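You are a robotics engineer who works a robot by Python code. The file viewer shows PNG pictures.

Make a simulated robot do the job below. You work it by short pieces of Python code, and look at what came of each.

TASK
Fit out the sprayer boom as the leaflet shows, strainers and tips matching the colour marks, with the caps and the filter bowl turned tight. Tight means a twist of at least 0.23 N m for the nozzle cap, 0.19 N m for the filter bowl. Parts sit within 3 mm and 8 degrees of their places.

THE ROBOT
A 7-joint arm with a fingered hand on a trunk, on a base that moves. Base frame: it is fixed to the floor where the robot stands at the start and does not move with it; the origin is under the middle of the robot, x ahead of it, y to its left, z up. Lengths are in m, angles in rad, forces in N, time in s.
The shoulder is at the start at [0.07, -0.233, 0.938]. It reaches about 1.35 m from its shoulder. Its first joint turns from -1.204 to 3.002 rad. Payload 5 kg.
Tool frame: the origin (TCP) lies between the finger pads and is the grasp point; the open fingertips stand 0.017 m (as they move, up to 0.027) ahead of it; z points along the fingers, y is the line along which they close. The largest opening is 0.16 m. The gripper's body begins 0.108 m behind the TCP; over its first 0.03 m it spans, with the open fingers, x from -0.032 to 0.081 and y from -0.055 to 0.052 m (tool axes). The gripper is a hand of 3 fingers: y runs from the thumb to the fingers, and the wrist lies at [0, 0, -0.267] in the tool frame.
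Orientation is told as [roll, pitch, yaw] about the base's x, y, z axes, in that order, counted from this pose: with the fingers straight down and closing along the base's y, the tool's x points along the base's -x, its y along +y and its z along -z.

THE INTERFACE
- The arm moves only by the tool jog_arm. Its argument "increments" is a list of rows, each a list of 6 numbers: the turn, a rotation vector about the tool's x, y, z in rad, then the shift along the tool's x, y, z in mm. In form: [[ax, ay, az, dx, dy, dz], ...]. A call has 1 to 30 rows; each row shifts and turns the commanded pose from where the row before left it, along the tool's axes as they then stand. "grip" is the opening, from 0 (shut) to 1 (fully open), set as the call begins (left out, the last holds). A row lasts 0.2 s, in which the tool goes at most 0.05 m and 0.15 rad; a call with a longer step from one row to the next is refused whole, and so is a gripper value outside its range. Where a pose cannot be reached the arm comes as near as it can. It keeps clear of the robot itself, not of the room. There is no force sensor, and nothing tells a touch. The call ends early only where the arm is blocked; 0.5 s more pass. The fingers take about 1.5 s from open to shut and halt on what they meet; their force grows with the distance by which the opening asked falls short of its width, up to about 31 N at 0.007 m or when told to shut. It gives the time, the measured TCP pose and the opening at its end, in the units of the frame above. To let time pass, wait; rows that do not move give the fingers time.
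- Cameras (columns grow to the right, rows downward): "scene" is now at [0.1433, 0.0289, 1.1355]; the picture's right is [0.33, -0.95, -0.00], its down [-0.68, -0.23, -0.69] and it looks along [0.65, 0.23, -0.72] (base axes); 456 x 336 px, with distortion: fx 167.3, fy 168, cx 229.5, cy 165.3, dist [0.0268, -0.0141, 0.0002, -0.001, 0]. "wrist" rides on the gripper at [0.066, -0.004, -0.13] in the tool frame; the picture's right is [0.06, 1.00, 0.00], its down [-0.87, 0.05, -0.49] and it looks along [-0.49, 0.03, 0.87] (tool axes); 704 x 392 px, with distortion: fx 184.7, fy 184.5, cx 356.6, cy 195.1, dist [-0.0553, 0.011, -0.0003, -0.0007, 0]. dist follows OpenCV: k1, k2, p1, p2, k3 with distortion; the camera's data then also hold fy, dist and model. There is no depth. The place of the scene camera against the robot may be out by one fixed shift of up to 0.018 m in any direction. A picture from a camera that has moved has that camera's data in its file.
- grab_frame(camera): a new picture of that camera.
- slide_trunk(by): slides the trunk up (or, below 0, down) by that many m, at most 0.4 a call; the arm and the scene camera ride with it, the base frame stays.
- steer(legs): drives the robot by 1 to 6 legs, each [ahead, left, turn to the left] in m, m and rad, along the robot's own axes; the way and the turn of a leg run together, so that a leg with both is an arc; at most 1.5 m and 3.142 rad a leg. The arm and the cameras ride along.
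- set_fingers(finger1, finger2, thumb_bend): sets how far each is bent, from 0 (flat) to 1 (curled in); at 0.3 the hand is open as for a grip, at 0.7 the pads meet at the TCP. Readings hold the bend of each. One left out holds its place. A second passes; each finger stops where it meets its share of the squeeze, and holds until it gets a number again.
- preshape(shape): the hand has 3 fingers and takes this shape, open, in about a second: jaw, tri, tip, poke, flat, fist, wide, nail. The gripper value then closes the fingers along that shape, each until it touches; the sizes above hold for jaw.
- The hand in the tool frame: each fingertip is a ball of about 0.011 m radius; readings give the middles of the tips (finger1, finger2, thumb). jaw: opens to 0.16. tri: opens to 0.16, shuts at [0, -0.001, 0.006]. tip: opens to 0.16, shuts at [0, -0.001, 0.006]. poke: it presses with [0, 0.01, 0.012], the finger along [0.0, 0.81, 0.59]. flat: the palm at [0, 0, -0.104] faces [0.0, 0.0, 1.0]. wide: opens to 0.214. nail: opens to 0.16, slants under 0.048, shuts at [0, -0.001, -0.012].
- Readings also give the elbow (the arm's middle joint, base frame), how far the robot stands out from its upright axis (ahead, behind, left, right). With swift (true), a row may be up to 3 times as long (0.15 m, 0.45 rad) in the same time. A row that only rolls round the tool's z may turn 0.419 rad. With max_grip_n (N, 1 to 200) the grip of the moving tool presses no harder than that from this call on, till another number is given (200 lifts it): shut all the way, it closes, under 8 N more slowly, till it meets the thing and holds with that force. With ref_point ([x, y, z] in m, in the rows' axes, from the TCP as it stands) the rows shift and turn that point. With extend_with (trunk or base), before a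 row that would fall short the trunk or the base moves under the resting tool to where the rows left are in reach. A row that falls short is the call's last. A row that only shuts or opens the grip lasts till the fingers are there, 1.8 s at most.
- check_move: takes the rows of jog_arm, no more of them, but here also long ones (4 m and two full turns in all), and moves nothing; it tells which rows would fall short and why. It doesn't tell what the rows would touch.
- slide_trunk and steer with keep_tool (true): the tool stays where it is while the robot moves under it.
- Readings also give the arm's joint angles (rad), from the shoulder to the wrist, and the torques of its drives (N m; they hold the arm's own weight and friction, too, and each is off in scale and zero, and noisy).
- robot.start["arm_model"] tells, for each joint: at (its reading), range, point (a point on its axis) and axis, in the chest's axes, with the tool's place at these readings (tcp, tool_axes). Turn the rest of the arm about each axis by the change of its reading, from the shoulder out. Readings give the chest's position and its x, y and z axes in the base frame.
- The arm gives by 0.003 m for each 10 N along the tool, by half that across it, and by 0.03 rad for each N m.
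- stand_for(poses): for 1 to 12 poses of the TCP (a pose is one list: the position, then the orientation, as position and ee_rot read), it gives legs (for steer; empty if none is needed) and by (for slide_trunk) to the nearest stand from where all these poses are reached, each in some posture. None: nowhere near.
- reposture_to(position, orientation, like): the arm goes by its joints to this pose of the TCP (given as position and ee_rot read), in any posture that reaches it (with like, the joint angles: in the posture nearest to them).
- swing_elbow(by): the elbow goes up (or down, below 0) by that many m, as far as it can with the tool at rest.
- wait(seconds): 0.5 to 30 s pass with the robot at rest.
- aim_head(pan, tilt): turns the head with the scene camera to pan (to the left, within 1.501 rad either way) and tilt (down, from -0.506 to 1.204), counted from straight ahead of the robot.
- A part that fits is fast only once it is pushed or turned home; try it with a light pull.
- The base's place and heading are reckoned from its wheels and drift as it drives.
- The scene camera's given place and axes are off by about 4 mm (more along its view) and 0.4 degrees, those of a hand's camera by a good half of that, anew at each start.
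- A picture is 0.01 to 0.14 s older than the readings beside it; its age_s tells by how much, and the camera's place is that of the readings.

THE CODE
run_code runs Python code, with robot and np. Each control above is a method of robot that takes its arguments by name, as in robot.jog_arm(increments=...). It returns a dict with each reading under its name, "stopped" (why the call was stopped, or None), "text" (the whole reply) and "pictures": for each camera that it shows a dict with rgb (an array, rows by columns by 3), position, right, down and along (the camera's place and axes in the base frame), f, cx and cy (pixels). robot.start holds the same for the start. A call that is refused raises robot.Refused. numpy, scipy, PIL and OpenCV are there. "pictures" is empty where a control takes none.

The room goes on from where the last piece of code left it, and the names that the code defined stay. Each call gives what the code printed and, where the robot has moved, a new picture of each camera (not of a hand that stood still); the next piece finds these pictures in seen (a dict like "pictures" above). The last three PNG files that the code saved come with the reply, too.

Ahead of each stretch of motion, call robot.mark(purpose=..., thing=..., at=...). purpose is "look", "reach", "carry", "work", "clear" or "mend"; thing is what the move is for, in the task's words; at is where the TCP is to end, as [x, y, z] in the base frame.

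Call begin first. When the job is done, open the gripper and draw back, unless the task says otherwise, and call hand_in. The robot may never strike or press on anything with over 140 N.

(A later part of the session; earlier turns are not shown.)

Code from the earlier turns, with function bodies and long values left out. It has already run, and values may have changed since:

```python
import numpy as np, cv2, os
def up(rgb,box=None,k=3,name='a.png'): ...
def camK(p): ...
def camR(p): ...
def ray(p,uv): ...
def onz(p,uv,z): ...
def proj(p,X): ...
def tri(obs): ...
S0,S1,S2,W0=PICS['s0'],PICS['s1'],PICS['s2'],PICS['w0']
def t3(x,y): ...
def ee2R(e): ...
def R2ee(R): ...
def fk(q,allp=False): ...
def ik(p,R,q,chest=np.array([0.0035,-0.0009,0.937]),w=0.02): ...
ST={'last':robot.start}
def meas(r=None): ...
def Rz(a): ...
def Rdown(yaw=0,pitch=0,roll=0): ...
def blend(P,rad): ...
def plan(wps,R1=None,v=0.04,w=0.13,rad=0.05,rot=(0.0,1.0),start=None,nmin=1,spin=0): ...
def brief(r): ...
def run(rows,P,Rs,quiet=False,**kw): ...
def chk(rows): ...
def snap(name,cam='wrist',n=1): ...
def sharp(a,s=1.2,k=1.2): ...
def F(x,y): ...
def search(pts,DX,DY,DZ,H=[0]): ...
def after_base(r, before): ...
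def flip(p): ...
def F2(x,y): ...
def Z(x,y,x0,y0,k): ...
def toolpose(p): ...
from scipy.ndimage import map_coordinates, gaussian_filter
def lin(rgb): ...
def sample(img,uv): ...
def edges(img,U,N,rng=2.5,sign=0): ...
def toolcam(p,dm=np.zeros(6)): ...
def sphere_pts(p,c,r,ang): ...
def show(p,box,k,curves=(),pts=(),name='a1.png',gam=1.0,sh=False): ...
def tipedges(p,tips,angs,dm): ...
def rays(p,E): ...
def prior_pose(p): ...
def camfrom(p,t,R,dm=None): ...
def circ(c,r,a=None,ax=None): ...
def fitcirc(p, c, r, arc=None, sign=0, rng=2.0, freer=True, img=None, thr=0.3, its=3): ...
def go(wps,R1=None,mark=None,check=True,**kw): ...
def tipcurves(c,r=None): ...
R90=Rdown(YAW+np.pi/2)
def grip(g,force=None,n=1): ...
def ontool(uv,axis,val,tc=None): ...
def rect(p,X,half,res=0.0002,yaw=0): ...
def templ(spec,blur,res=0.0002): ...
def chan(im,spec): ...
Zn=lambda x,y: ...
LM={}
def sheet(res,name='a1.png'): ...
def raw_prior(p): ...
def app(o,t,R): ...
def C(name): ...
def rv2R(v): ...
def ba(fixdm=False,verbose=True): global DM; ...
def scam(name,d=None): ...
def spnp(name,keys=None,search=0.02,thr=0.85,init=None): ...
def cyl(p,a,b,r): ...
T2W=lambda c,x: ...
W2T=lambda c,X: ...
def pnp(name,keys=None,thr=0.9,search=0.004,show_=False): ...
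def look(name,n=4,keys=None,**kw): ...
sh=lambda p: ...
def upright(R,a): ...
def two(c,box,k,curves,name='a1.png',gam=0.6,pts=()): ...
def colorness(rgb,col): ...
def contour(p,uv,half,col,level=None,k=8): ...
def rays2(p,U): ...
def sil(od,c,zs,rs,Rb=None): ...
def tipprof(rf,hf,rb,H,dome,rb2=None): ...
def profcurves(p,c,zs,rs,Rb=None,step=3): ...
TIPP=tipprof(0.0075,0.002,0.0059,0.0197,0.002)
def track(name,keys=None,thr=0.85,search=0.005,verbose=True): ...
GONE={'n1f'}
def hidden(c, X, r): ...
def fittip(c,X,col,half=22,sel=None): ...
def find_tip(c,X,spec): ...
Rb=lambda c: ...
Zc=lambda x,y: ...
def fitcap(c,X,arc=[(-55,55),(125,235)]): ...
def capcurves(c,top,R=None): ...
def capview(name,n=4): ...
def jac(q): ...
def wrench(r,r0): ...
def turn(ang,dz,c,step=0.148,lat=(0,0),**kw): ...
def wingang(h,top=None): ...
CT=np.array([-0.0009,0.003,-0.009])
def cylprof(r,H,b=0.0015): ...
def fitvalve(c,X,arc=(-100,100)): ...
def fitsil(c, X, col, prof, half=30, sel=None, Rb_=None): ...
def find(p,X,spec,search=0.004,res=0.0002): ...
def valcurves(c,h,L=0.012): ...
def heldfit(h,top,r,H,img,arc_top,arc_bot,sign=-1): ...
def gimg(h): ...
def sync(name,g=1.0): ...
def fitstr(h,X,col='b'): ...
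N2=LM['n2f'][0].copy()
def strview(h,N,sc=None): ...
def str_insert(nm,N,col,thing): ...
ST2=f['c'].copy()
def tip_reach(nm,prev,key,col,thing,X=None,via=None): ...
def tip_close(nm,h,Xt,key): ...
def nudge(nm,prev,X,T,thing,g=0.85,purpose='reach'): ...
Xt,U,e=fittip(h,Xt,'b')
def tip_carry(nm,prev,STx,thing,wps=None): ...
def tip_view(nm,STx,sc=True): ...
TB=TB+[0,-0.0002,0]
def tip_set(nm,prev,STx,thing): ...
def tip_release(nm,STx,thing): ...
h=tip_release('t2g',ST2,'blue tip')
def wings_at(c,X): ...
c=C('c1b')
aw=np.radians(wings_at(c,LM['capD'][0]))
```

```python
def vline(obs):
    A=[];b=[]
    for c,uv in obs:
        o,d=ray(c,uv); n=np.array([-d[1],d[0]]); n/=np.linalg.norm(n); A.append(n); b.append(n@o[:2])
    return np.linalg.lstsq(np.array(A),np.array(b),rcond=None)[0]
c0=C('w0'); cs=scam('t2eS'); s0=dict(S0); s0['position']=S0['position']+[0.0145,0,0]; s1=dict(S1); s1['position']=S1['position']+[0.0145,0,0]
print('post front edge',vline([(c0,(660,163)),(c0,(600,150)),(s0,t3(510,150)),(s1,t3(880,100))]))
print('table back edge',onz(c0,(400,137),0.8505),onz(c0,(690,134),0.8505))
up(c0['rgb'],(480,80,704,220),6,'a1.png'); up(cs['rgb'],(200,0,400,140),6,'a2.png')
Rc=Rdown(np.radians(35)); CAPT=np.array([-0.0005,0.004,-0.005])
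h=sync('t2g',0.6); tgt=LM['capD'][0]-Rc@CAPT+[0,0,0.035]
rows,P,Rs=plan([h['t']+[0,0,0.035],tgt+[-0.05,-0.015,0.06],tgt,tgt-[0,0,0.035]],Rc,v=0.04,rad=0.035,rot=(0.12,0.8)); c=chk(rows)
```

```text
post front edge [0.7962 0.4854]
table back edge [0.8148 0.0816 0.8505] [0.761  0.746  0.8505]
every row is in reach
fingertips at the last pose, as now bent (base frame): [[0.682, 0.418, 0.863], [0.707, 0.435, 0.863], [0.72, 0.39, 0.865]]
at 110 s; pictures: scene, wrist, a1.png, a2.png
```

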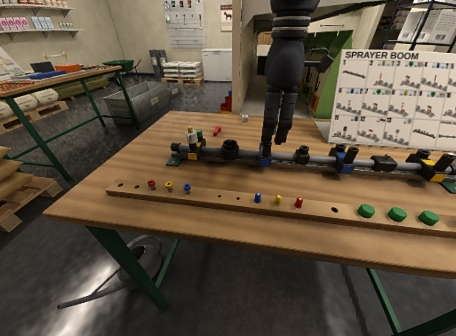

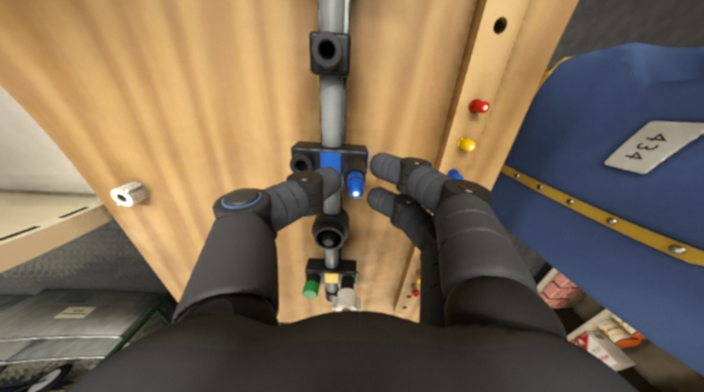

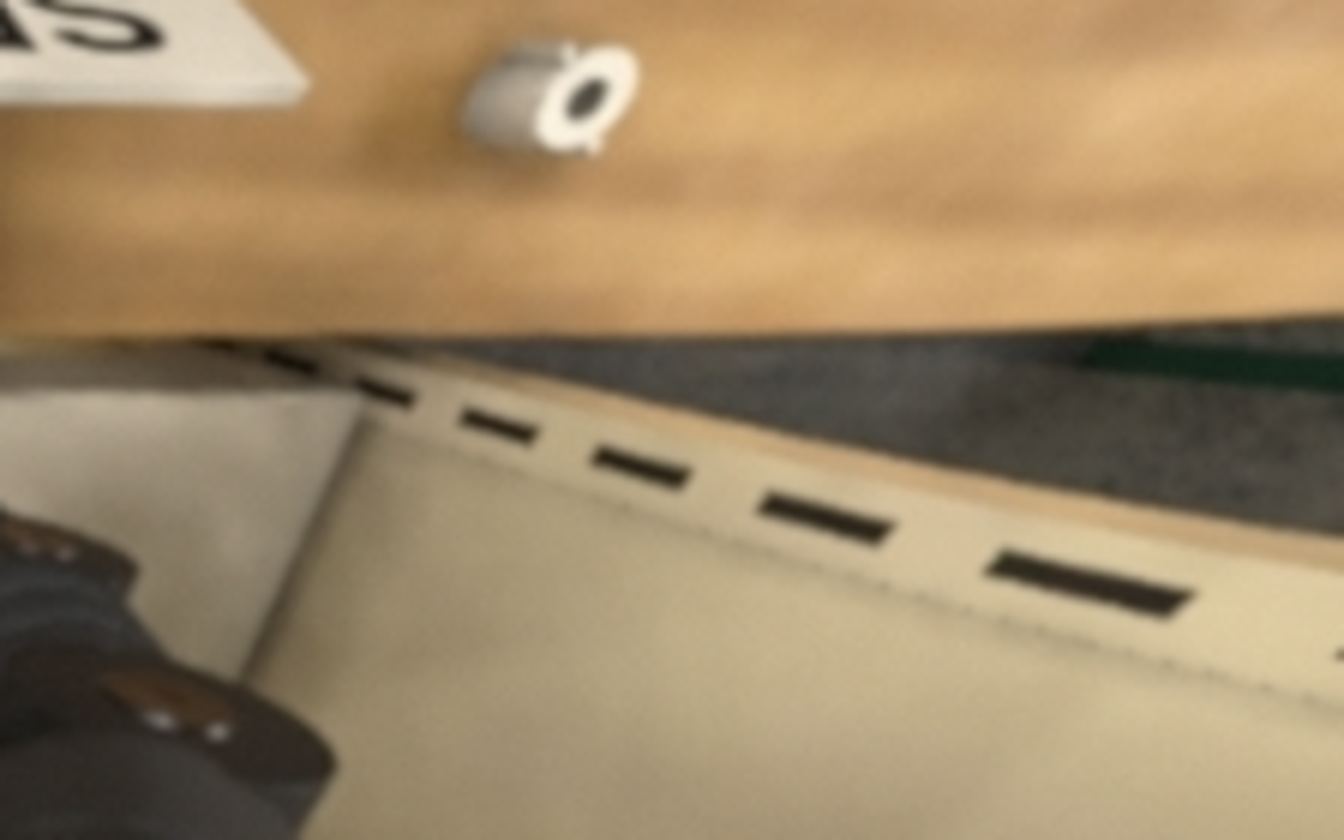

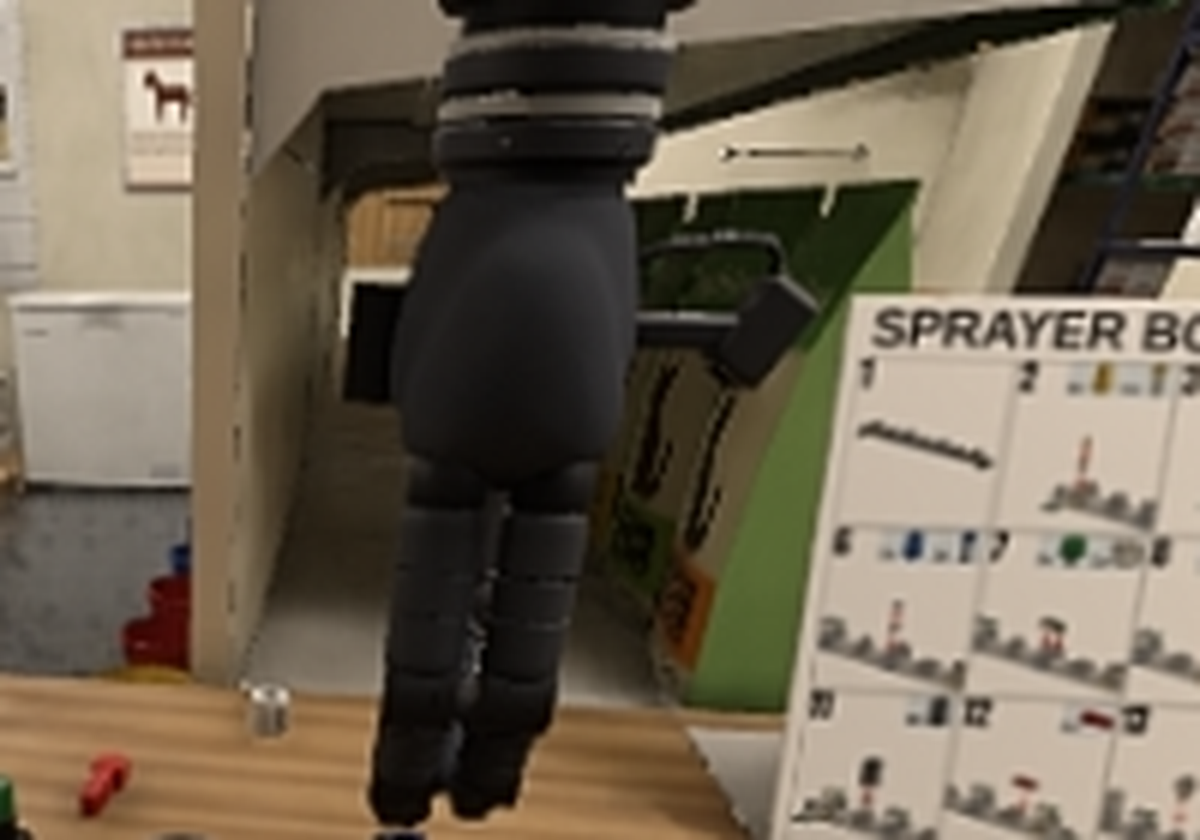

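```python
def cap_reach(nm,key,Rc,wps,rot=(0.12,0.85)):
    tgt=LM[key][0]-Rc@CAPT+[0,0,0.035]
    r=go(wps+[tgt],Rc,mark=('reach','nozzle cap'),grip=0.27,v=0.04,rad=0.035,rot=rot)
    h=look(nm+'a',4); f=fitcap(h,LM[key][0]); print(f['c'],f['r'],f['rms'],W2T(h,f['c']),'wings',wings_at(h,f['c']))
    two(h,(310,130,410,230),7,[proj(h,circ(f['c'],0.0148))],pts=[f['E']],gam=1); return h,f['c'].copy()
def cap_grip(nm,key,Xc,Rc):
    global CT
    h=sync(nm+'a',0.7); tgt=Xc-Rc@CAPT
    r=go([tgt],Rc,mark=('reach','nozzle cap'),grip=0.24,v=0.014)
    h=look(nm+'b',3); f=fitcap(h,Xc); d=W2T(h,f['c']); print(f['c'],d)
    if np.abs(d-CAPT).max()>0.003: print('off'); return h
    GONE.add(key); r=grip(0,12)
    h=look(nm+'c',4); f=fitcap(h,f['c']); CT=W2T(h,f['c']); print(f['c'],f['r'],CT); wingang(h)
    two(h,(310,130,410,230),7,capcurves(h,f['c']),pts=[f['E']],gam=1); return h
h,Xc=cap_reach('c2','capD',Rc,[h['t']+[0,0,0.035],LM['capD'][0]+[-0.05,-0.015,0.09]],rot=(0.12,0.8))
h=cap_grip('c2','capD',Xc,Rc)
```

```text
t 113.6 pos [0.7044 0.4106 0.9068] rot [0.0, 0.003, 0.613] w 0.0429 | meas-cmd mm [-1.8  1.6  0.9] mrad [-2.  2.  2.] stopped None
   q [2.288, -0.14, -2.307, 1.082, -1.189, 1.004, 0.524] tau [48.69, 14.8, 5.67, -13.42, -0.13, -0.04, -0.44]
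  pnp [ 0.9 -0.3  0.1 -0.  -0.1 -0. ] capD(-0.1,0.0)
c2a est [0.7054 0.4105 0.9063] [-0.0008  0.0034  0.6128] est-cmd [-0.9  1.6  0.4] [-3.  2.  2.]
[0.7044 0.4128 0.8759] 0.006123945520200521 0.0814556832066228 [-0.0006  0.0025  0.0304] wings 48.00000000000001
t 114.8 pos [0.7064 0.4083 0.8696] rot [0.0, 0.003, 0.613] w 0.0398 | meas-cmd mm [ 0.2 -1.  -1.3] mrad [-2.  2.  2.] stopped None
   q [2.248, -0.113, -2.276, 1.124, -1.169, 0.929, 0.56] tau [48.98, 13.69, 6.33, -12.42, -0.11, -0.19, -0.43]
  pnp [ 0.8  0.6  0.4 -0.   0.  -0. ] capD(0.0,0.1)
c2b est [0.7072 0.4084 0.8697] [0.001  0.0033 0.6131] est-cmd [ 1.  -0.9 -1.3] [-1.  3.  2.]
[0.7044 0.4128 0.8759] [-0.0002  0.0053 -0.0063]
t 116.4 pos [0.7066 0.4082 0.8698] rot [0.0, 0.003, 0.613] w 0.0216 | meas-cmd mm [ 0.4 -1.1 -1.1] mrad [-2.  2.  2.] stopped None
   q [2.248, -0.113, -2.276, 1.124, -1.169, 0.929, 0.56] tau [48.86, 13.74, 6.28, -12.69, -0.09, -0.24, -0.42]
   tips [[0.0147, 0.0206, 0.0065], [-0.0152, 0.0212, 0.0061], [0.0002, -0.0198, 0.0036]] [0.65, 0.65, 0.65]
c2c no landmarks
c2c est [0.7066 0.4077 0.8694] [0.0011 0.0031 0.613 ] est-cmd [ 0.4 -1.6 -1.5] [-1.  3.  2.]
[0.7051 0.4112 0.8759] 0.006203808103368781 [-0.0008  0.0038 -0.0065]
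wing world 48  in hand 13
at 116 s; pictures: scene, wrist, a1.png
```

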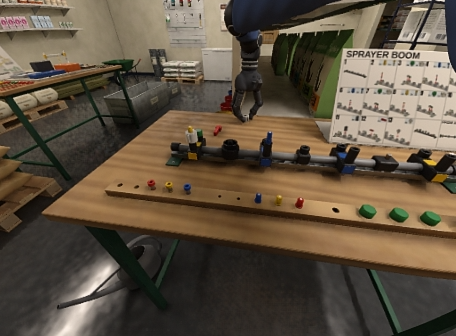

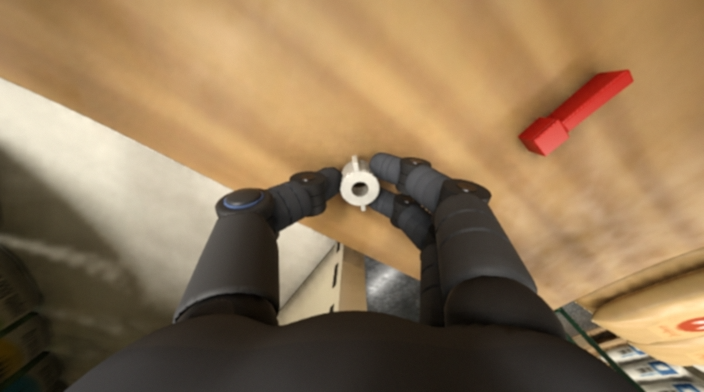

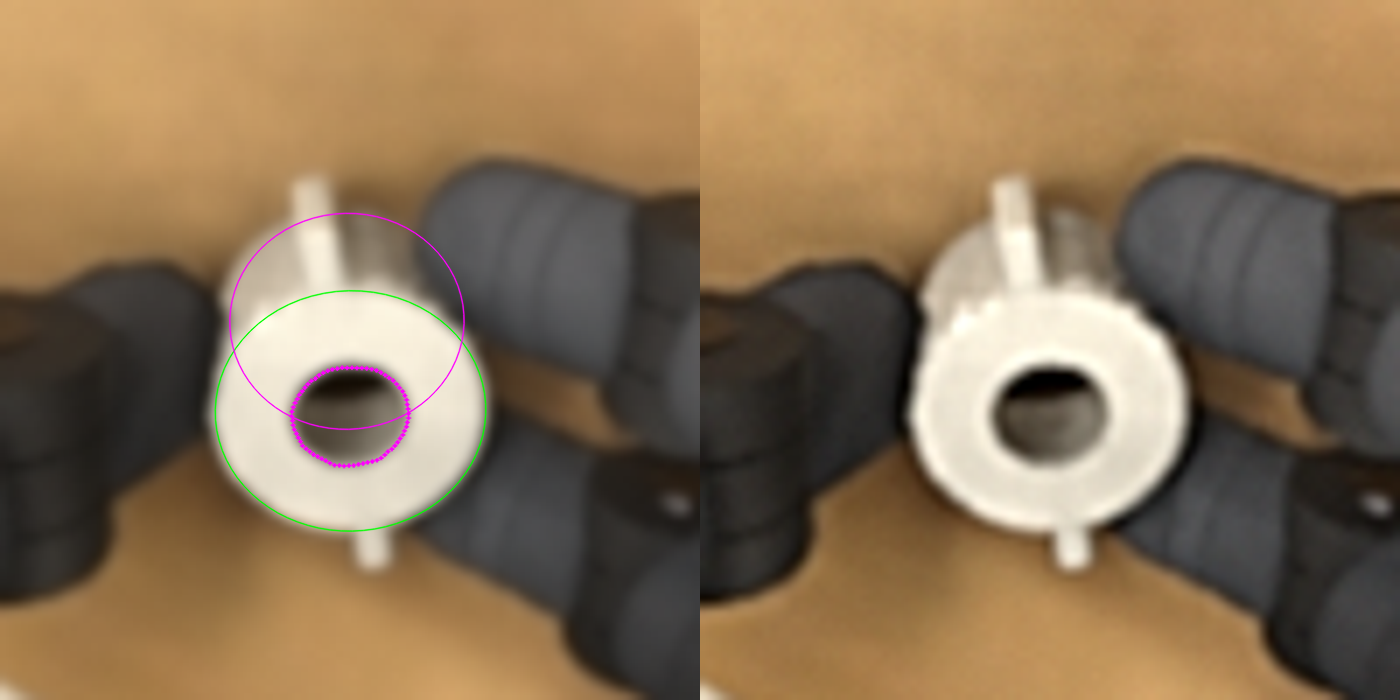

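```python
R1=Rdown(np.radians(80))
def capview(name,n=4,N=None):
    N=NC if N is None else N
    h=look(name,n); img=h['rgb'][...,2].astype(float)
    f=fitcirc(h,T2W(h,CT),0.0148,arc=[(-70,-30),(30,70),(90,130),(230,270)],sign=-1,img=img,freer=False); print('cap in hand',W2T(h,f['c'])*1000,'rms %.2f'%f['rms'],'cap - tube',(f['c']-N)*1000,'model',(T2W(h,CT)-N)*1000)
    two(h,(320,140,400,220),9,capcurves(h,T2W(h,CT),Rb(h))+profcurves(h,N+[0,0,0.008],*TIPP),gam=1); return h
NC=N2.copy()
h=sync('c2c',0.5); tgt=np.r_[NC[:2],1.003]-R1@CT
r=go([h['t']+[-0.01,0,0.07],tgt+[0.09,0.03,0.02],tgt+[0,0,0.014],tgt],R1,mark=('carry','nozzle cap'),v=0.04,rad=0.04,rot=(0.2,0.9))
h=capview('c2d',6); f=fitcap(h,T2W(h,CT)); print('hole',W2T(h,f['c']))
snap('c2dS','scene',n=6); c=scam('c2dS',spnp('c2dS',search=0.005)); u=proj(c,T2W(h,CT))[0].astype(int)
two(c,(u[0]-20,u[1]-10,u[0]+20,u[1]+30),18,capcurves(c,f['c'])+profcurves(c,ST2,*TIPP),name='a2.png',gam=0.7)
```

```text
t 119.5 pos [0.3732 0.3003 0.995 ] rot [-0.006, 0.001, 1.401] w 0.0217 | meas-cmd mm [-0.5 -0.6 -1.5] mrad [-2. -6.  5.] stopped None
   q [2.672, 0.318, -2.005, 1.997, -1.068, 0.915, 0.279] tau [26.31, 2.54, 7.57, -13.03, -0.1, -0.18, -0.34]
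  pnp [-0.2  0.1  0.4  0.1 -0.1 -0.5] n2b(-0.0,0.2) gp(-0.0,-0.2) tB1(-0.1,0.2) lab2(0.4,-0.0)
c2d est [0.373  0.3008 0.9949] [-0.0056  0.0005  1.3999] est-cmd [-0.7 -0.1 -1.5] [-1. -5.  4.]
cap in hand [-0.8921  3.4594 -6.5232] rms 0.35 cap - tube [-0.3694 -0.0473 61.2867] model [-0.7277 -0.0961 61.2867]
hole [-0.0007  0.0036 -0.0065]
c2dS [14.9  1.8 -0.3 -0.4  0.1 -3.6] screwL(0.2,0.0) sR(-0.0,0.1) sY1(-0.1,0.0) sB1(-0.1,-0.1) n4b(0.0,0.1) n3f(0.0,0.0) n3b(-0.1,-0.2) gp(0.1,0.0)
at 119 s; pictures: scene, wrist, a1.png, a2.png
```

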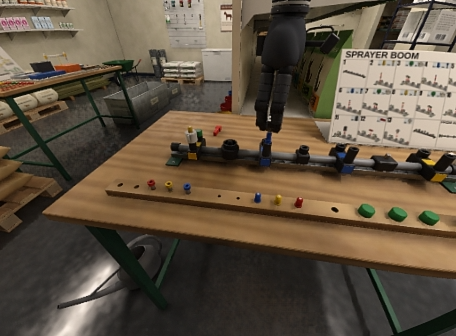

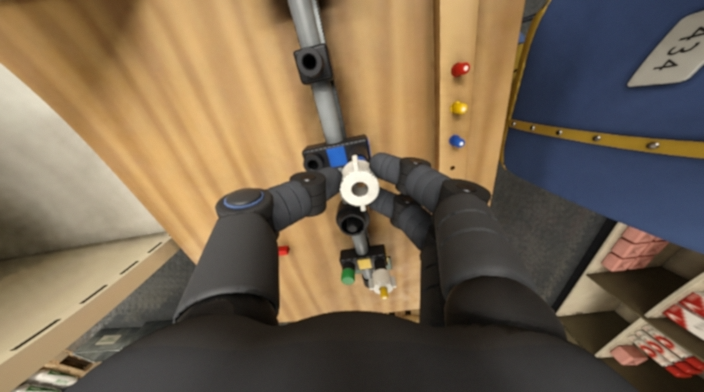

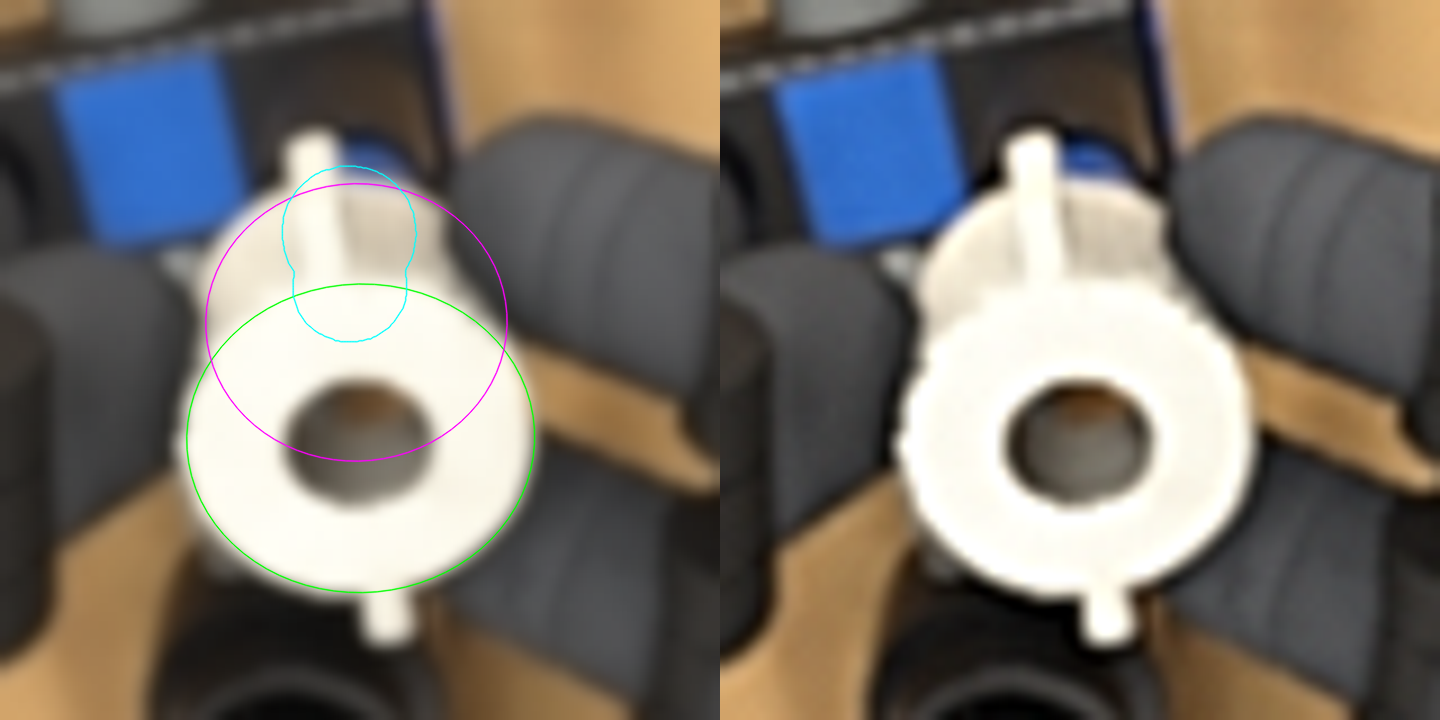

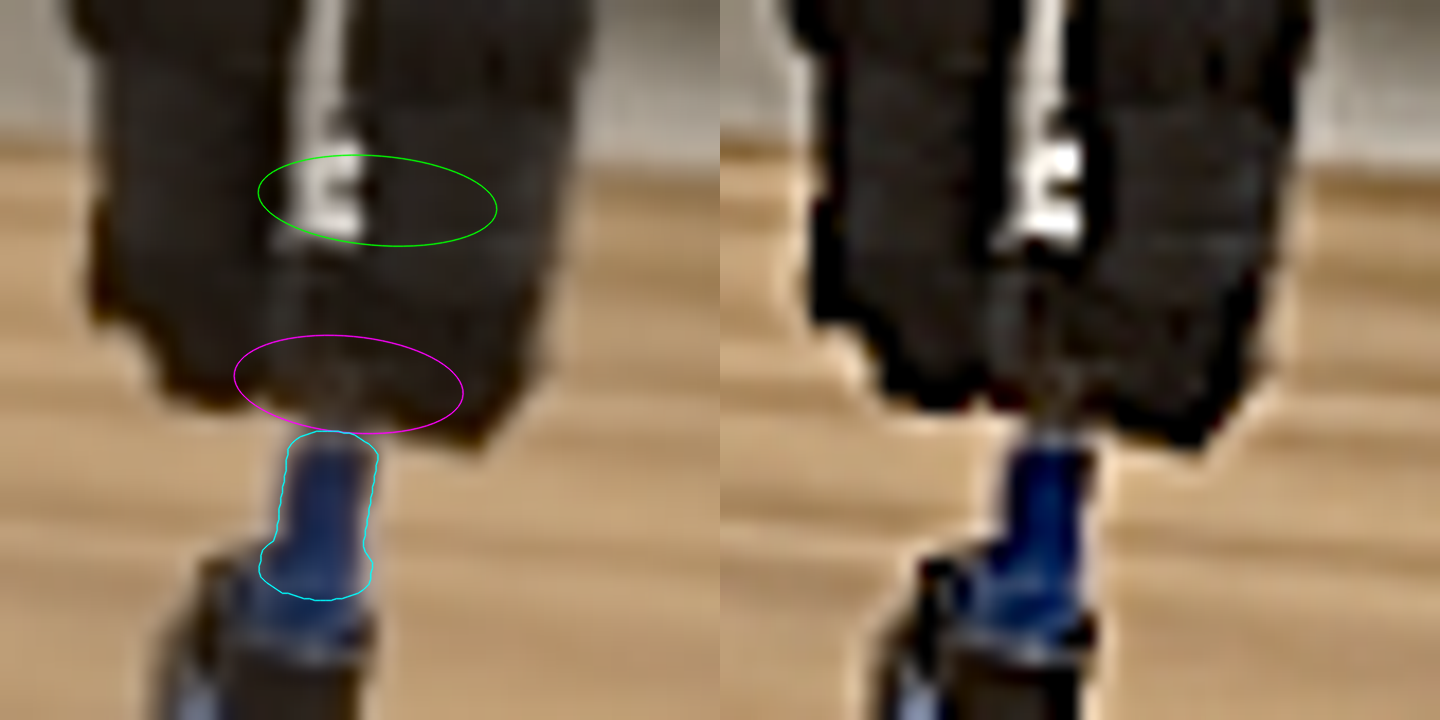

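```python
CT=np.array([-0.0007,0.0036,-0.0065]); R1=upright(Rdown(np.radians(80)),np.array([0,-0.6,25.]))
def cap_lower(nm,prev,z,g=0.65,v=0.008,lead=0.012):
    h=sync(prev,g); tgt=np.r_[NC[:2],z]-R1@CT
    r=go([tgt+[0,0,lead],tgt],R1,mark=('carry' if z>0.97 else 'work','nozzle cap'),v=v,rad=0.002,rot=(0,0.5 if z>0.97 else 0.15)); return capview(nm)
h=cap_lower('c2e','c2d',0.976); FREE=ST['last']
```

```text
t 120.8 pos [0.375  0.302  0.9708] rot [0.024, -0.004, 1.392] w 0.0216 | meas-cmd mm [1.6 0.9 1.4] mrad [ 4. -1. -4.] stopped None
   q [2.634, 0.323, -2.012, 2.014, -1.038, 0.892, 0.312] tau [28.56, 2.56, 8.53, -12.65, -0.06, -0.14, -0.48]
  pnp [-0.3 -0.6  0.  -0.1  0.1  0.2] tB1(0.0,-0.1)
c2e est [0.3751 0.3016 0.9704] [ 0.0238 -0.0047  1.3925] est-cmd [1.7 0.6 1. ] [ 5. -1. -4.]
cap in hand [-0.9451  3.6313 -6.4981] rms 0.34 cap - tube [ 1.7175  0.7876 36.8062] model [ 1.7049  0.5409 36.8062]
at 121 s; pictures: scene, wrist, a1.png
```

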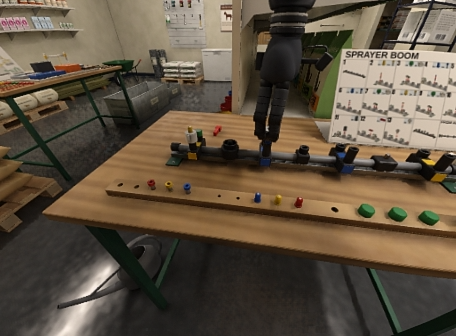

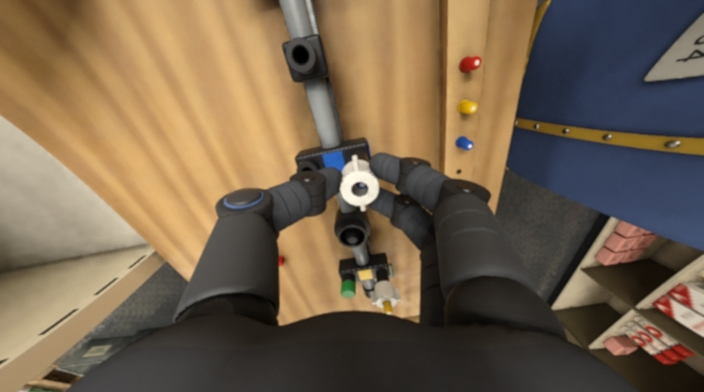

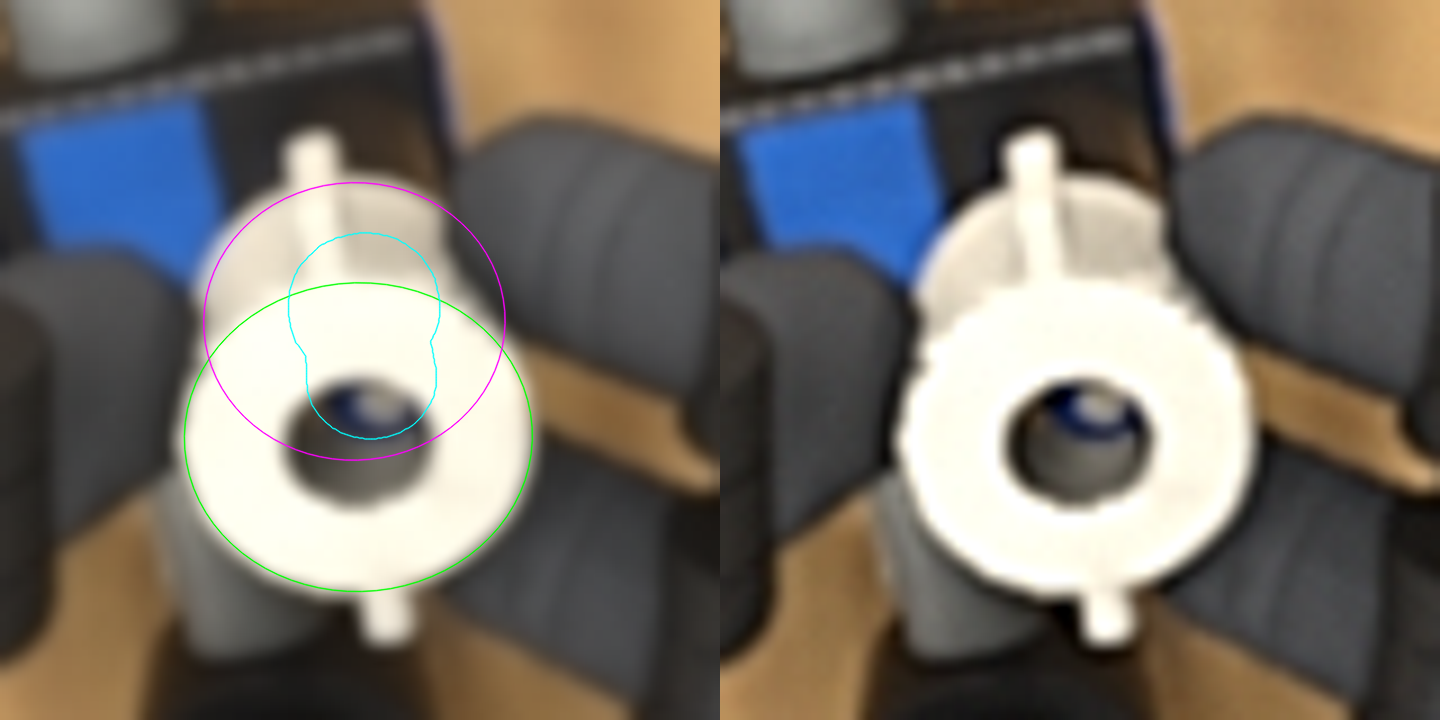

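```python
LM['gp'][1]=('ring',0.0062,0.0092,'g')
h=cap_lower('c2f','c2e',0.963,g=0.9,v=0.003,lead=0.012); wrench(ST['last'],FREE)
```

```text
t 122.3 pos [0.3727 0.3006 0.9546] rot [0.023, 0.0, 1.394] w 0.0213 | meas-cmd mm [-0.7 -0.5 -1.8] mrad [-0. -1. -2.] stopped None
   q [2.618, 0.323, -2.007, 2.035, -1.035, 0.867, 0.33] tau [28.77, 3.24, 8.71, -11.07, -0.31, 0.16, -0.44]
  pnp [ 0.   0.1 -0.1  0.1 -0.2 -0.8] gp(0.1,-0.1) tB1(-0.1,0.1)
c2f est [0.3725 0.301  0.955 ] [0.0229 0.0007 1.3924] est-cmd [-0.9 -0.  -1.4] [-1. -1. -4.]
cap in hand [-0.8279  3.1758 -6.5098] rms 0.37 cap - tube [-0.4177  0.0443 21.3946] model [-0.858  -0.0062 21.3946]
   push N [-2.2 -1.2 -0.9] twist(cw) 0.04
at 122 s; pictures: scene, wrist, a1.png
```

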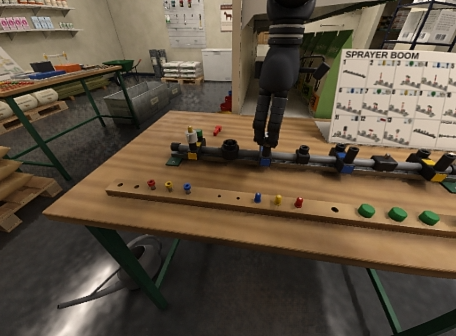

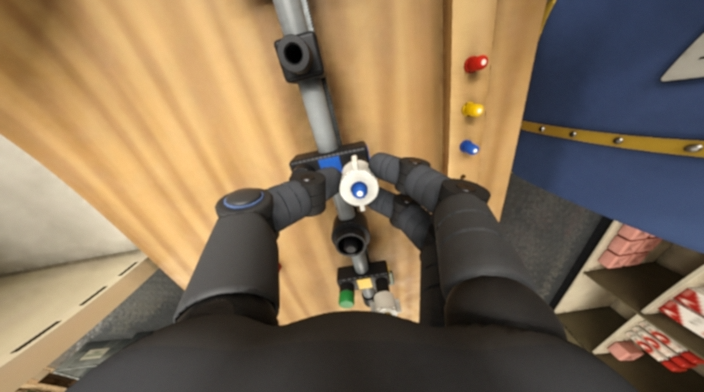

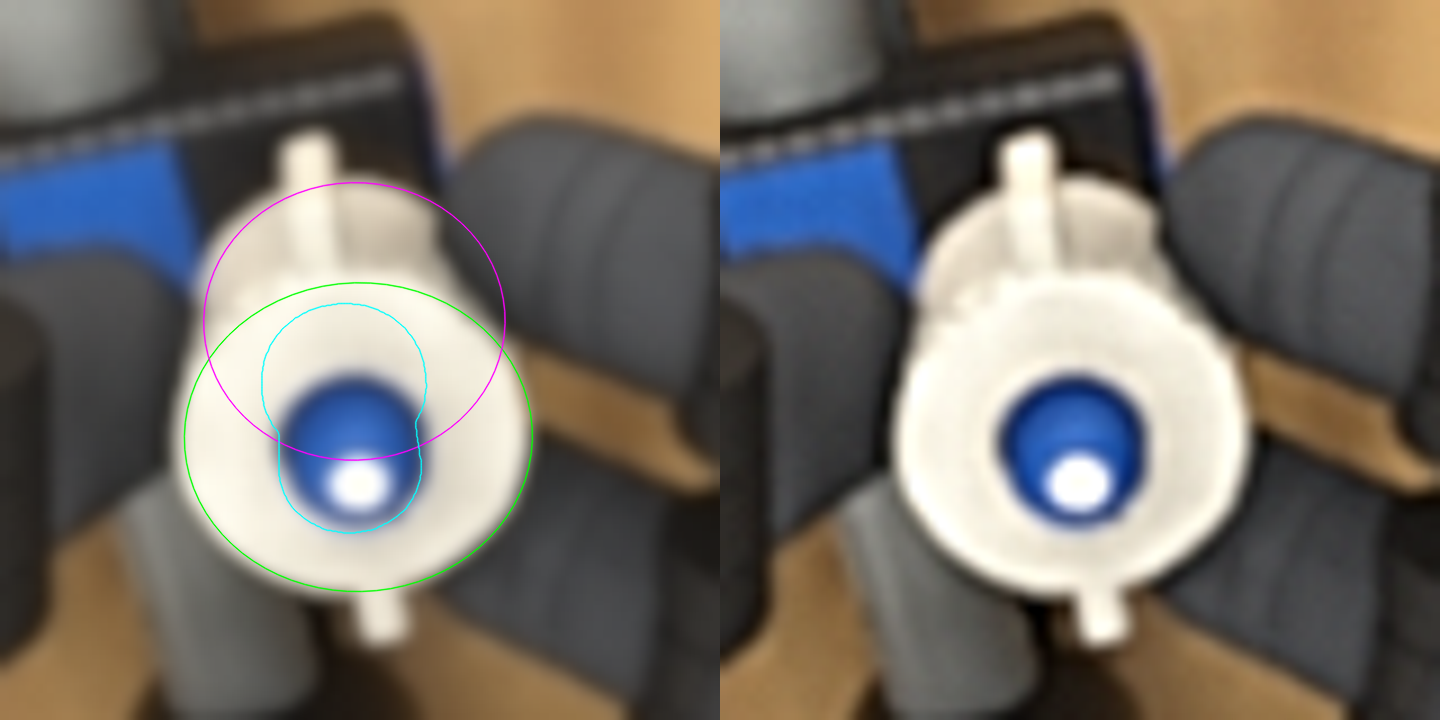

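```python
pc,_=ST['cmd']; h=C('c2f'); dz=(T2W(h,CT)-NC)[2]-0.0142
r=go([pc+[0.0004,0.0002,-dz]],mark=('work','nozzle cap'),v=0.003); wrench(r,FREE)
h=capview('c2g'); a0=wingang(h)
ok=(T2W(h,CT)-NC)[2]<0.0165
if ok:
    r=turn(1.48,0.0006,(-0.0007,0.0033),grip=0,max_grip_n=16); print('twist',r['joint torques'][6]+0.44); h=capview('c2h'); wingang(h)
```

```text
t 123.3 pos [0.3732 0.3015 0.9491] rot [0.023, -0.001, 1.394] w 0.0214 | meas-cmd mm [-0.6  0.2 -0.1] mrad [ 1. -1. -2.] stopped None
   q [2.608, 0.323, -2.005, 2.042, -1.031, 0.855, 0.337] tau [27.75, 1.92, 8.08, -10.55, -0.58, 0.08, -0.45]
   push N [-1.8 -1.7 -2.4] twist(cw) 0.03
  pnp [-0.3 -0.  -0.   0.1 -0.  -0.9] gp(0.1,-0.1) tB1(-0.1,0.1)
c2g est [0.373  0.3016 0.9488] [0.0225 0.     1.3926] est-cmd [-0.8  0.3 -0.4] [-0. -1. -4.]
cap in hand [-1.2295  3.1071 -6.5111] rms 0.40 cap - tube [ 0.2011  0.9934 15.2626] model [-0.378   0.5596 15.2626]
wing world 92  in hand 12
t 125.7 pos [0.3694 0.2992 0.9465] rot [0.023, 0.008, -0.081] w 0.0198 | meas-cmd mm [-0.3 -0.1 -2.1] mrad [-0.  8.  3.] stopped None
   q [2.513, 0.375, -1.871, 2.058, -1.166, 0.796, 1.798] tau [30.47, 1.54, 9.21, -9.7, -0.58, 0.88, -0.31]
twist 0.13
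  pnp [ 0.1  0.3 -0.  -1.   3.1 -0.1] screwL(-0.1,0.2) n2b(-0.0,0.4) n4b(0.3,0.1) n3f(0.4,-0.3) lab4(-0.1,0.0) capA(-0.1,0.0) g2(-0.2,0.1) g3(-0.0,-0.2) lab3(0.1,-0.1)
c2h est [0.3697 0.2993 0.9469] [ 0.0221  0.0099 -0.081 ] est-cmd [ 0.1  0.  -1.7] [-1. 10.  3.]
cap in hand [-1.1269  3.6131 -6.5039] rms 0.30 cap - tube [ 1.0913  0.3515 13.3546] model [ 0.6647  0.3731 13.3546]
wing world 11  in hand 16
at 126 s; pictures: scene, wrist, a1.png
```

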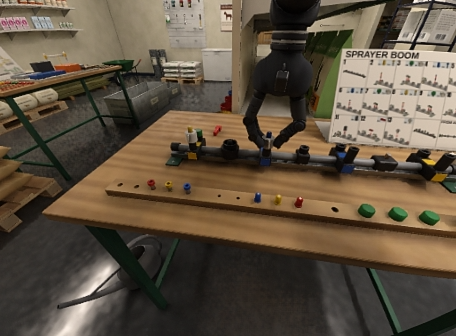

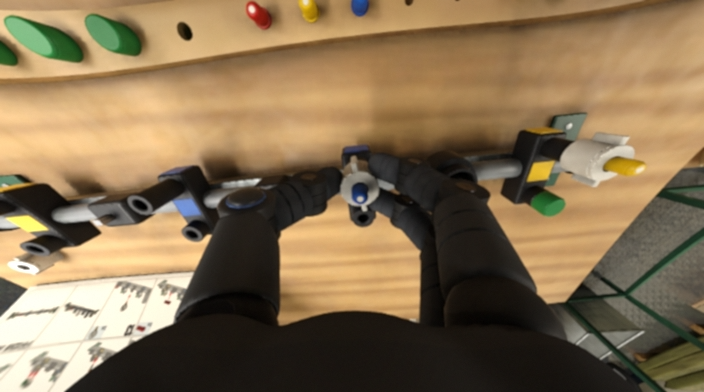

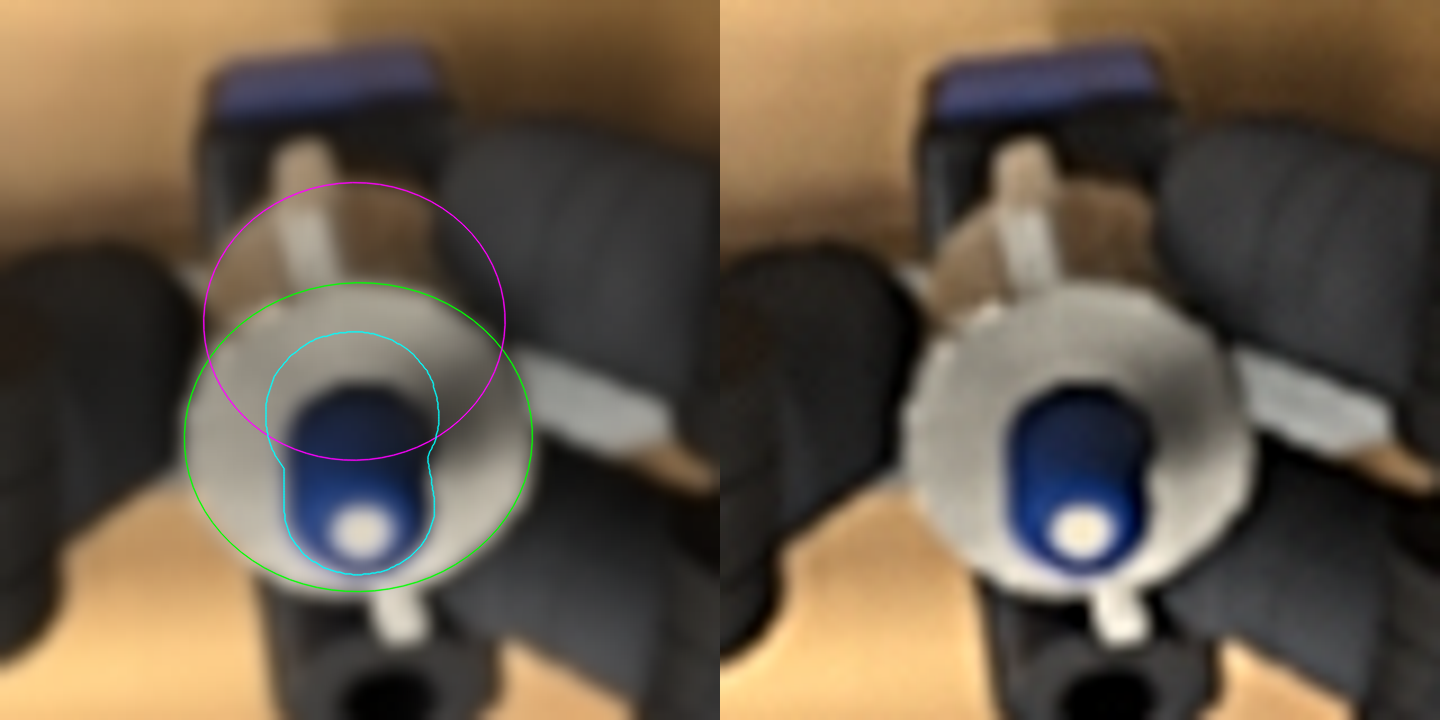

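```python
def tighten(nm,steps,c=(-0.0008,0.0034),lim=0.38,force=24,lat=(0,0)):
    for i,a in enumerate(steps):
        r=turn(a,0.0,c,step=0.05,grip=0,max_grip_n=force,lat=lat if i==0 else (0,0)); tw=r['joint torques'][6]+0.44
        h=capview(nm+str(i)); aw=wingang(h); print('== twist %.2f'%tw,r['fingertips'])
        if tw>lim: break
    return h
h=tighten('c2i',[0.2,0.1],lat=(-0.0006,-0.0003))
```

```text
t 126.9 pos [0.3676 0.2992 0.9474] rot [0.027, 0.004, -0.277] w 0.0198 | meas-cmd mm [-0.9 -0.1 -1.2] mrad [4. 3. 7.] stopped None
   q [2.496, 0.384, -1.847, 2.065, -1.189, 0.78, 1.995] tau [30.02, 2.03, 9.08, -10.74, -0.96, 0.26, -0.18]
  pnp [ 1.2 -0.  -0.7 -1.6  2.   1.8] screwL(-0.2,0.5) n2b(0.1,0.5) n4f(0.0,0.1) n4b(0.2,0.2) n3f(0.4,-0.1) g2(-0.3,0.1) g3(-0.3,-0.1) g4(0.1,-0.2) val1(-0.1,-0.3)
c2i0 est [0.3686 0.2992 0.9464] [ 0.025   0.0056 -0.2745] est-cmd [ 0.1 -0.1 -2.2] [3. 5. 9.]
cap in hand [-1.4251  4.0274 -6.4933] rms 0.29 cap - tube [ 0.9122  0.1592 12.8215] model [ 0.0983 -0.0557 12.8215]
wing world 2  in hand 18
== twist 0.26 [[0.0145, 0.0192, 0.006], [-0.0145, 0.0201, 0.0062], [0.0006, -0.02, 0.0041]]
t 127.7 pos [0.3685 0.3005 0.9463] rot [0.026, 0.0, -0.374] w 0.0193 | meas-cmd mm [ 0.3  1.  -2.3] mrad [ 2. -1. 10.] stopped None
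   q [2.489, 0.384, -1.833, 2.066, -1.201, 0.773, 2.094] tau [30.45, 2.35, 8.88, -10.73, -1.3, -0.02, -0.05]
  pnp [-0.2 -0.9  0.  -0.9  2.5  0.6] screwL(0.1,0.6) n4f(0.2,0.0) n4b(0.1,0.2) g2(-0.3,0.1) g3(-0.1,-0.2) g4(-0.0,-0.2) val1(-0.1,-0.1)
c2i1 est [0.3675 0.3    0.9464] [ 0.0245  0.0037 -0.3717] est-cmd [-0.7  0.5 -2.3] [ 2.  3. 12.]
cap in hand [-2.5296  3.8644 -6.5003] rms 0.25 cap - tube [ 1.0497  0.1586 12.7831] model [-0.751   0.5768 12.7831]
wing world 2  in hand 23
== twist 0.39 [[0.0149, 0.0168, 0.005], [-0.0151, 0.0218, 0.0067], [0.0006, -0.02, 0.0041]]
at 128 s; pictures: scene, wrist, a1.png
```

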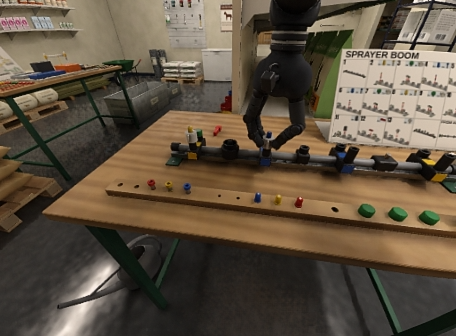

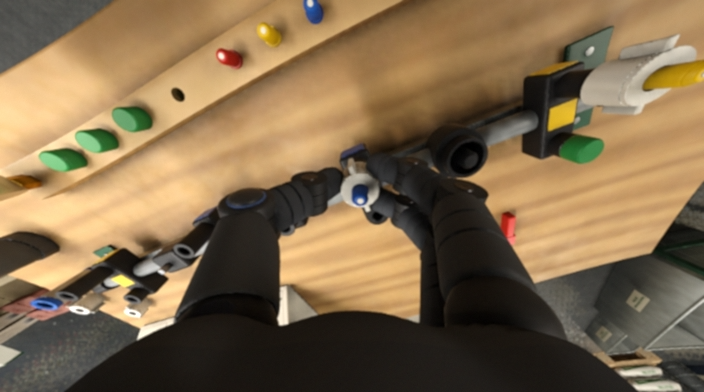

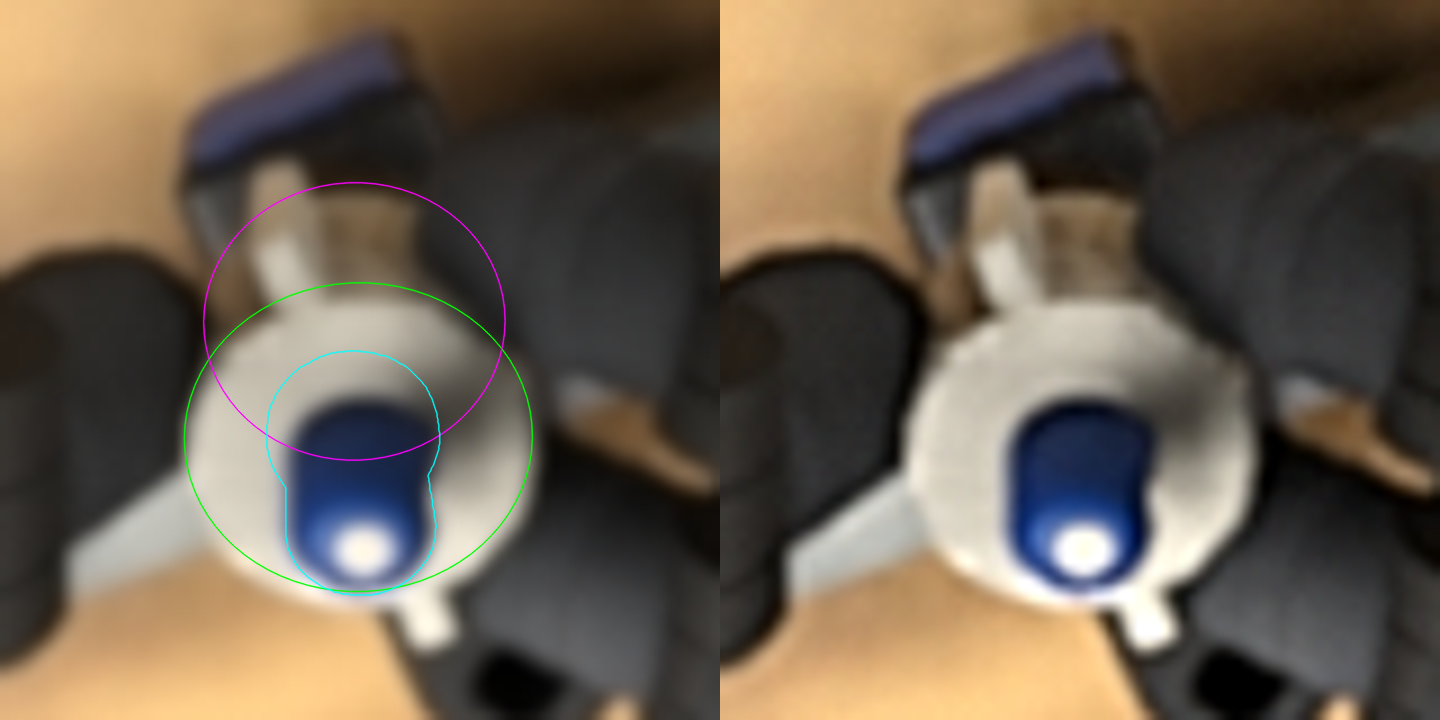

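```python
robot.mark(purpose='clear',thing='nozzle cap',at=list(map(float,ST['cmd'][0])))
r=grip(0.3); h=look('c2j',4)
f=fitcirc(h,np.r_[N2[:2],0.955],0.0148,arc=[(-85,-35),(50,130),(230,275)]); print('cap - tube',(f['c']-N2)*1000,f['r'],f['rms'])
ptsB={'sY':(0.226,0.504,0.894),'sYh':(0.226,0.504,0.99),'g2':(0.26,0.097,0.888),'g4':(0.27,-0.012,0.888),'gauge':(0.275,-0.09,0.91),'bowl':(0.345,-0.25,0.91),'bowlh':(0.345,-0.25,1.02),'capB':(0.485,-0.305,0.87),'capBh':(0.485,-0.305,0.98),'lever':(0.57,0.50,0.865),'leverh':(0.55,0.48,0.98),'n4':(0.405,-0.097,0.95),'n4h':(0.405,-0.097,1.01),'filth':(0.389,0.404,1.07)}
search(ptsB,[-0.18,-0.22,-0.26,-0.3],[0.08,0.12,0.16,0.2],[0,0.06,0.12])
ptsB.pop('lever');ptsB.pop('leverh'); print()
search(ptsB,[-0.18,-0.22,-0.26],[0.06,0.1,0.14],[0,0.06,0.12])
```

```text
t 129.0 pos [0.3683 0.2985 0.9472] rot [0.024, 0.001, -0.384] w 0.0494 | meas-cmd mm [ 0.1 -1.  -1.4] mrad [ 0.  1. -0.] stopped None
   q [2.489, 0.384, -1.833, 2.065, -1.203, 0.775, 2.101] tau [31.51, 0.88, 10.03, -11.71, -0.09, -0.2, -0.47]
   tips [[0.0153, 0.037, 0.0061], [-0.0149, 0.0346, 0.0055], [0.0001, -0.0355, 0.005]] [0.58, 0.58, 0.58]
  pnp [-0.7 -0.3 -0.4 -0.1  2.7  1.8] screwL(0.1,0.3) n2b(0.1,0.5) n4f(0.2,0.0) n4b(0.3,0.2) gp(-0.1,-0.1) g2(-0.2,0.1) g3(-0.1,-0.1) g4(-0.0,-0.3) val1(-0.1,-0.4)
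c2j est [0.3678 0.299  0.9464] [ 0.0239  0.0038 -0.3814] est-cmd [-0.3 -0.5 -2.2] [1. 4. 2.]
cap - tube [-0.2331  0.4433 14.844 ] 0.014826221172318181 0.22855888380807438
(0.03, -0.3, 0.2, 0.12, 0, [('lever', 0.03), ('bowlh', 0.04), ('capBh', 0.06), ('leverh', 0.06)])
(0.01, -0.22, 0.16, 0.12, 0, [('bowlh', 0.01), ('bowl', 0.04), ('g4', 0.06), ('lever', 0.06)])
(0.01, -0.26, 0.2, 0.12, 0, [('bowlh', 0.01), ('bowl', 0.03), ('capBh', 0.06), ('lever', 0.1)])
(0.01, -0.26, 0.16, 0.12, 0, [('lever', 0.01), ('leverh', 0.04), ('bowlh', 0.04), ('bowl', 0.07)])
(0.0, -0.18, 0.12, 0.06, 0, [('bowlh', 0.0), ('lever', 0.01), ('bowl', 0.03), ('leverh', 0.03)])
(0.0, -0.22, 0.2, 0.12, 0, [('bowl', 0.0), ('bowlh', 0.0), ('capBh', 0.05), ('g4', 0.05)])
(0.0, -0.22, 0.16, 0.06, 0, [('bowlh', 0.0), ('bowl', 0.02), ('capBh', 0.02), ('lever', 0.05)])
(0.0, -0.26, 0.2, 0.06, 0, [('bowlh', 0.0), ('capBh', 0.0), ('bowl', 0.02), ('lever', 0.08)])

(0.08, -0.26, 0.1, 0.12, 0, [('sY', 0.08), ('bowlh', 0.09), ('sYh', 0.1), ('bowl', 0.13)])
(0.07, -0.26, 0.1, 0.06, 0, [('bowlh', 0.07), ('capBh', 0.08), ('sY', 0.09), ('bowl', 0.11)])
(0.06, -0.22, 0.1, 0.12, 0, [('bowlh', 0.06), ('sY', 0.07), ('gauge', 0.08), ('g4', 0.09)])
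(0.06, -0.26, 0.14, 0.12, 0, [('bowlh', 0.06), ('bowl', 0.09), ('capBh', 0.11), ('capB', 0.14)])
(0.05, -0.22, 0.1, 0.06, 0, [('bowlh', 0.05), ('bowl', 0.08), ('capBh', 0.09), ('sY', 0.09)])
(0.04, -0.18, 0.06, 0, 0, [('bowlh', 0.04), ('sY', 0.04), ('sYh', 0.07), ('bowl', 0.07)])
(0.04, -0.22, 0.06, 0, 0, [('sY', 0.04), ('sYh', 0.05), ('bowlh', 0.07), ('capBh', 0.07)])
(0.04, -0.26, 0.14, 0.06, 0, [('capBh', 0.04), ('bowlh', 0.05), ('bowl', 0.07), ('capB', 0.12)])
at 129 s; pictures: scene, wrist
```

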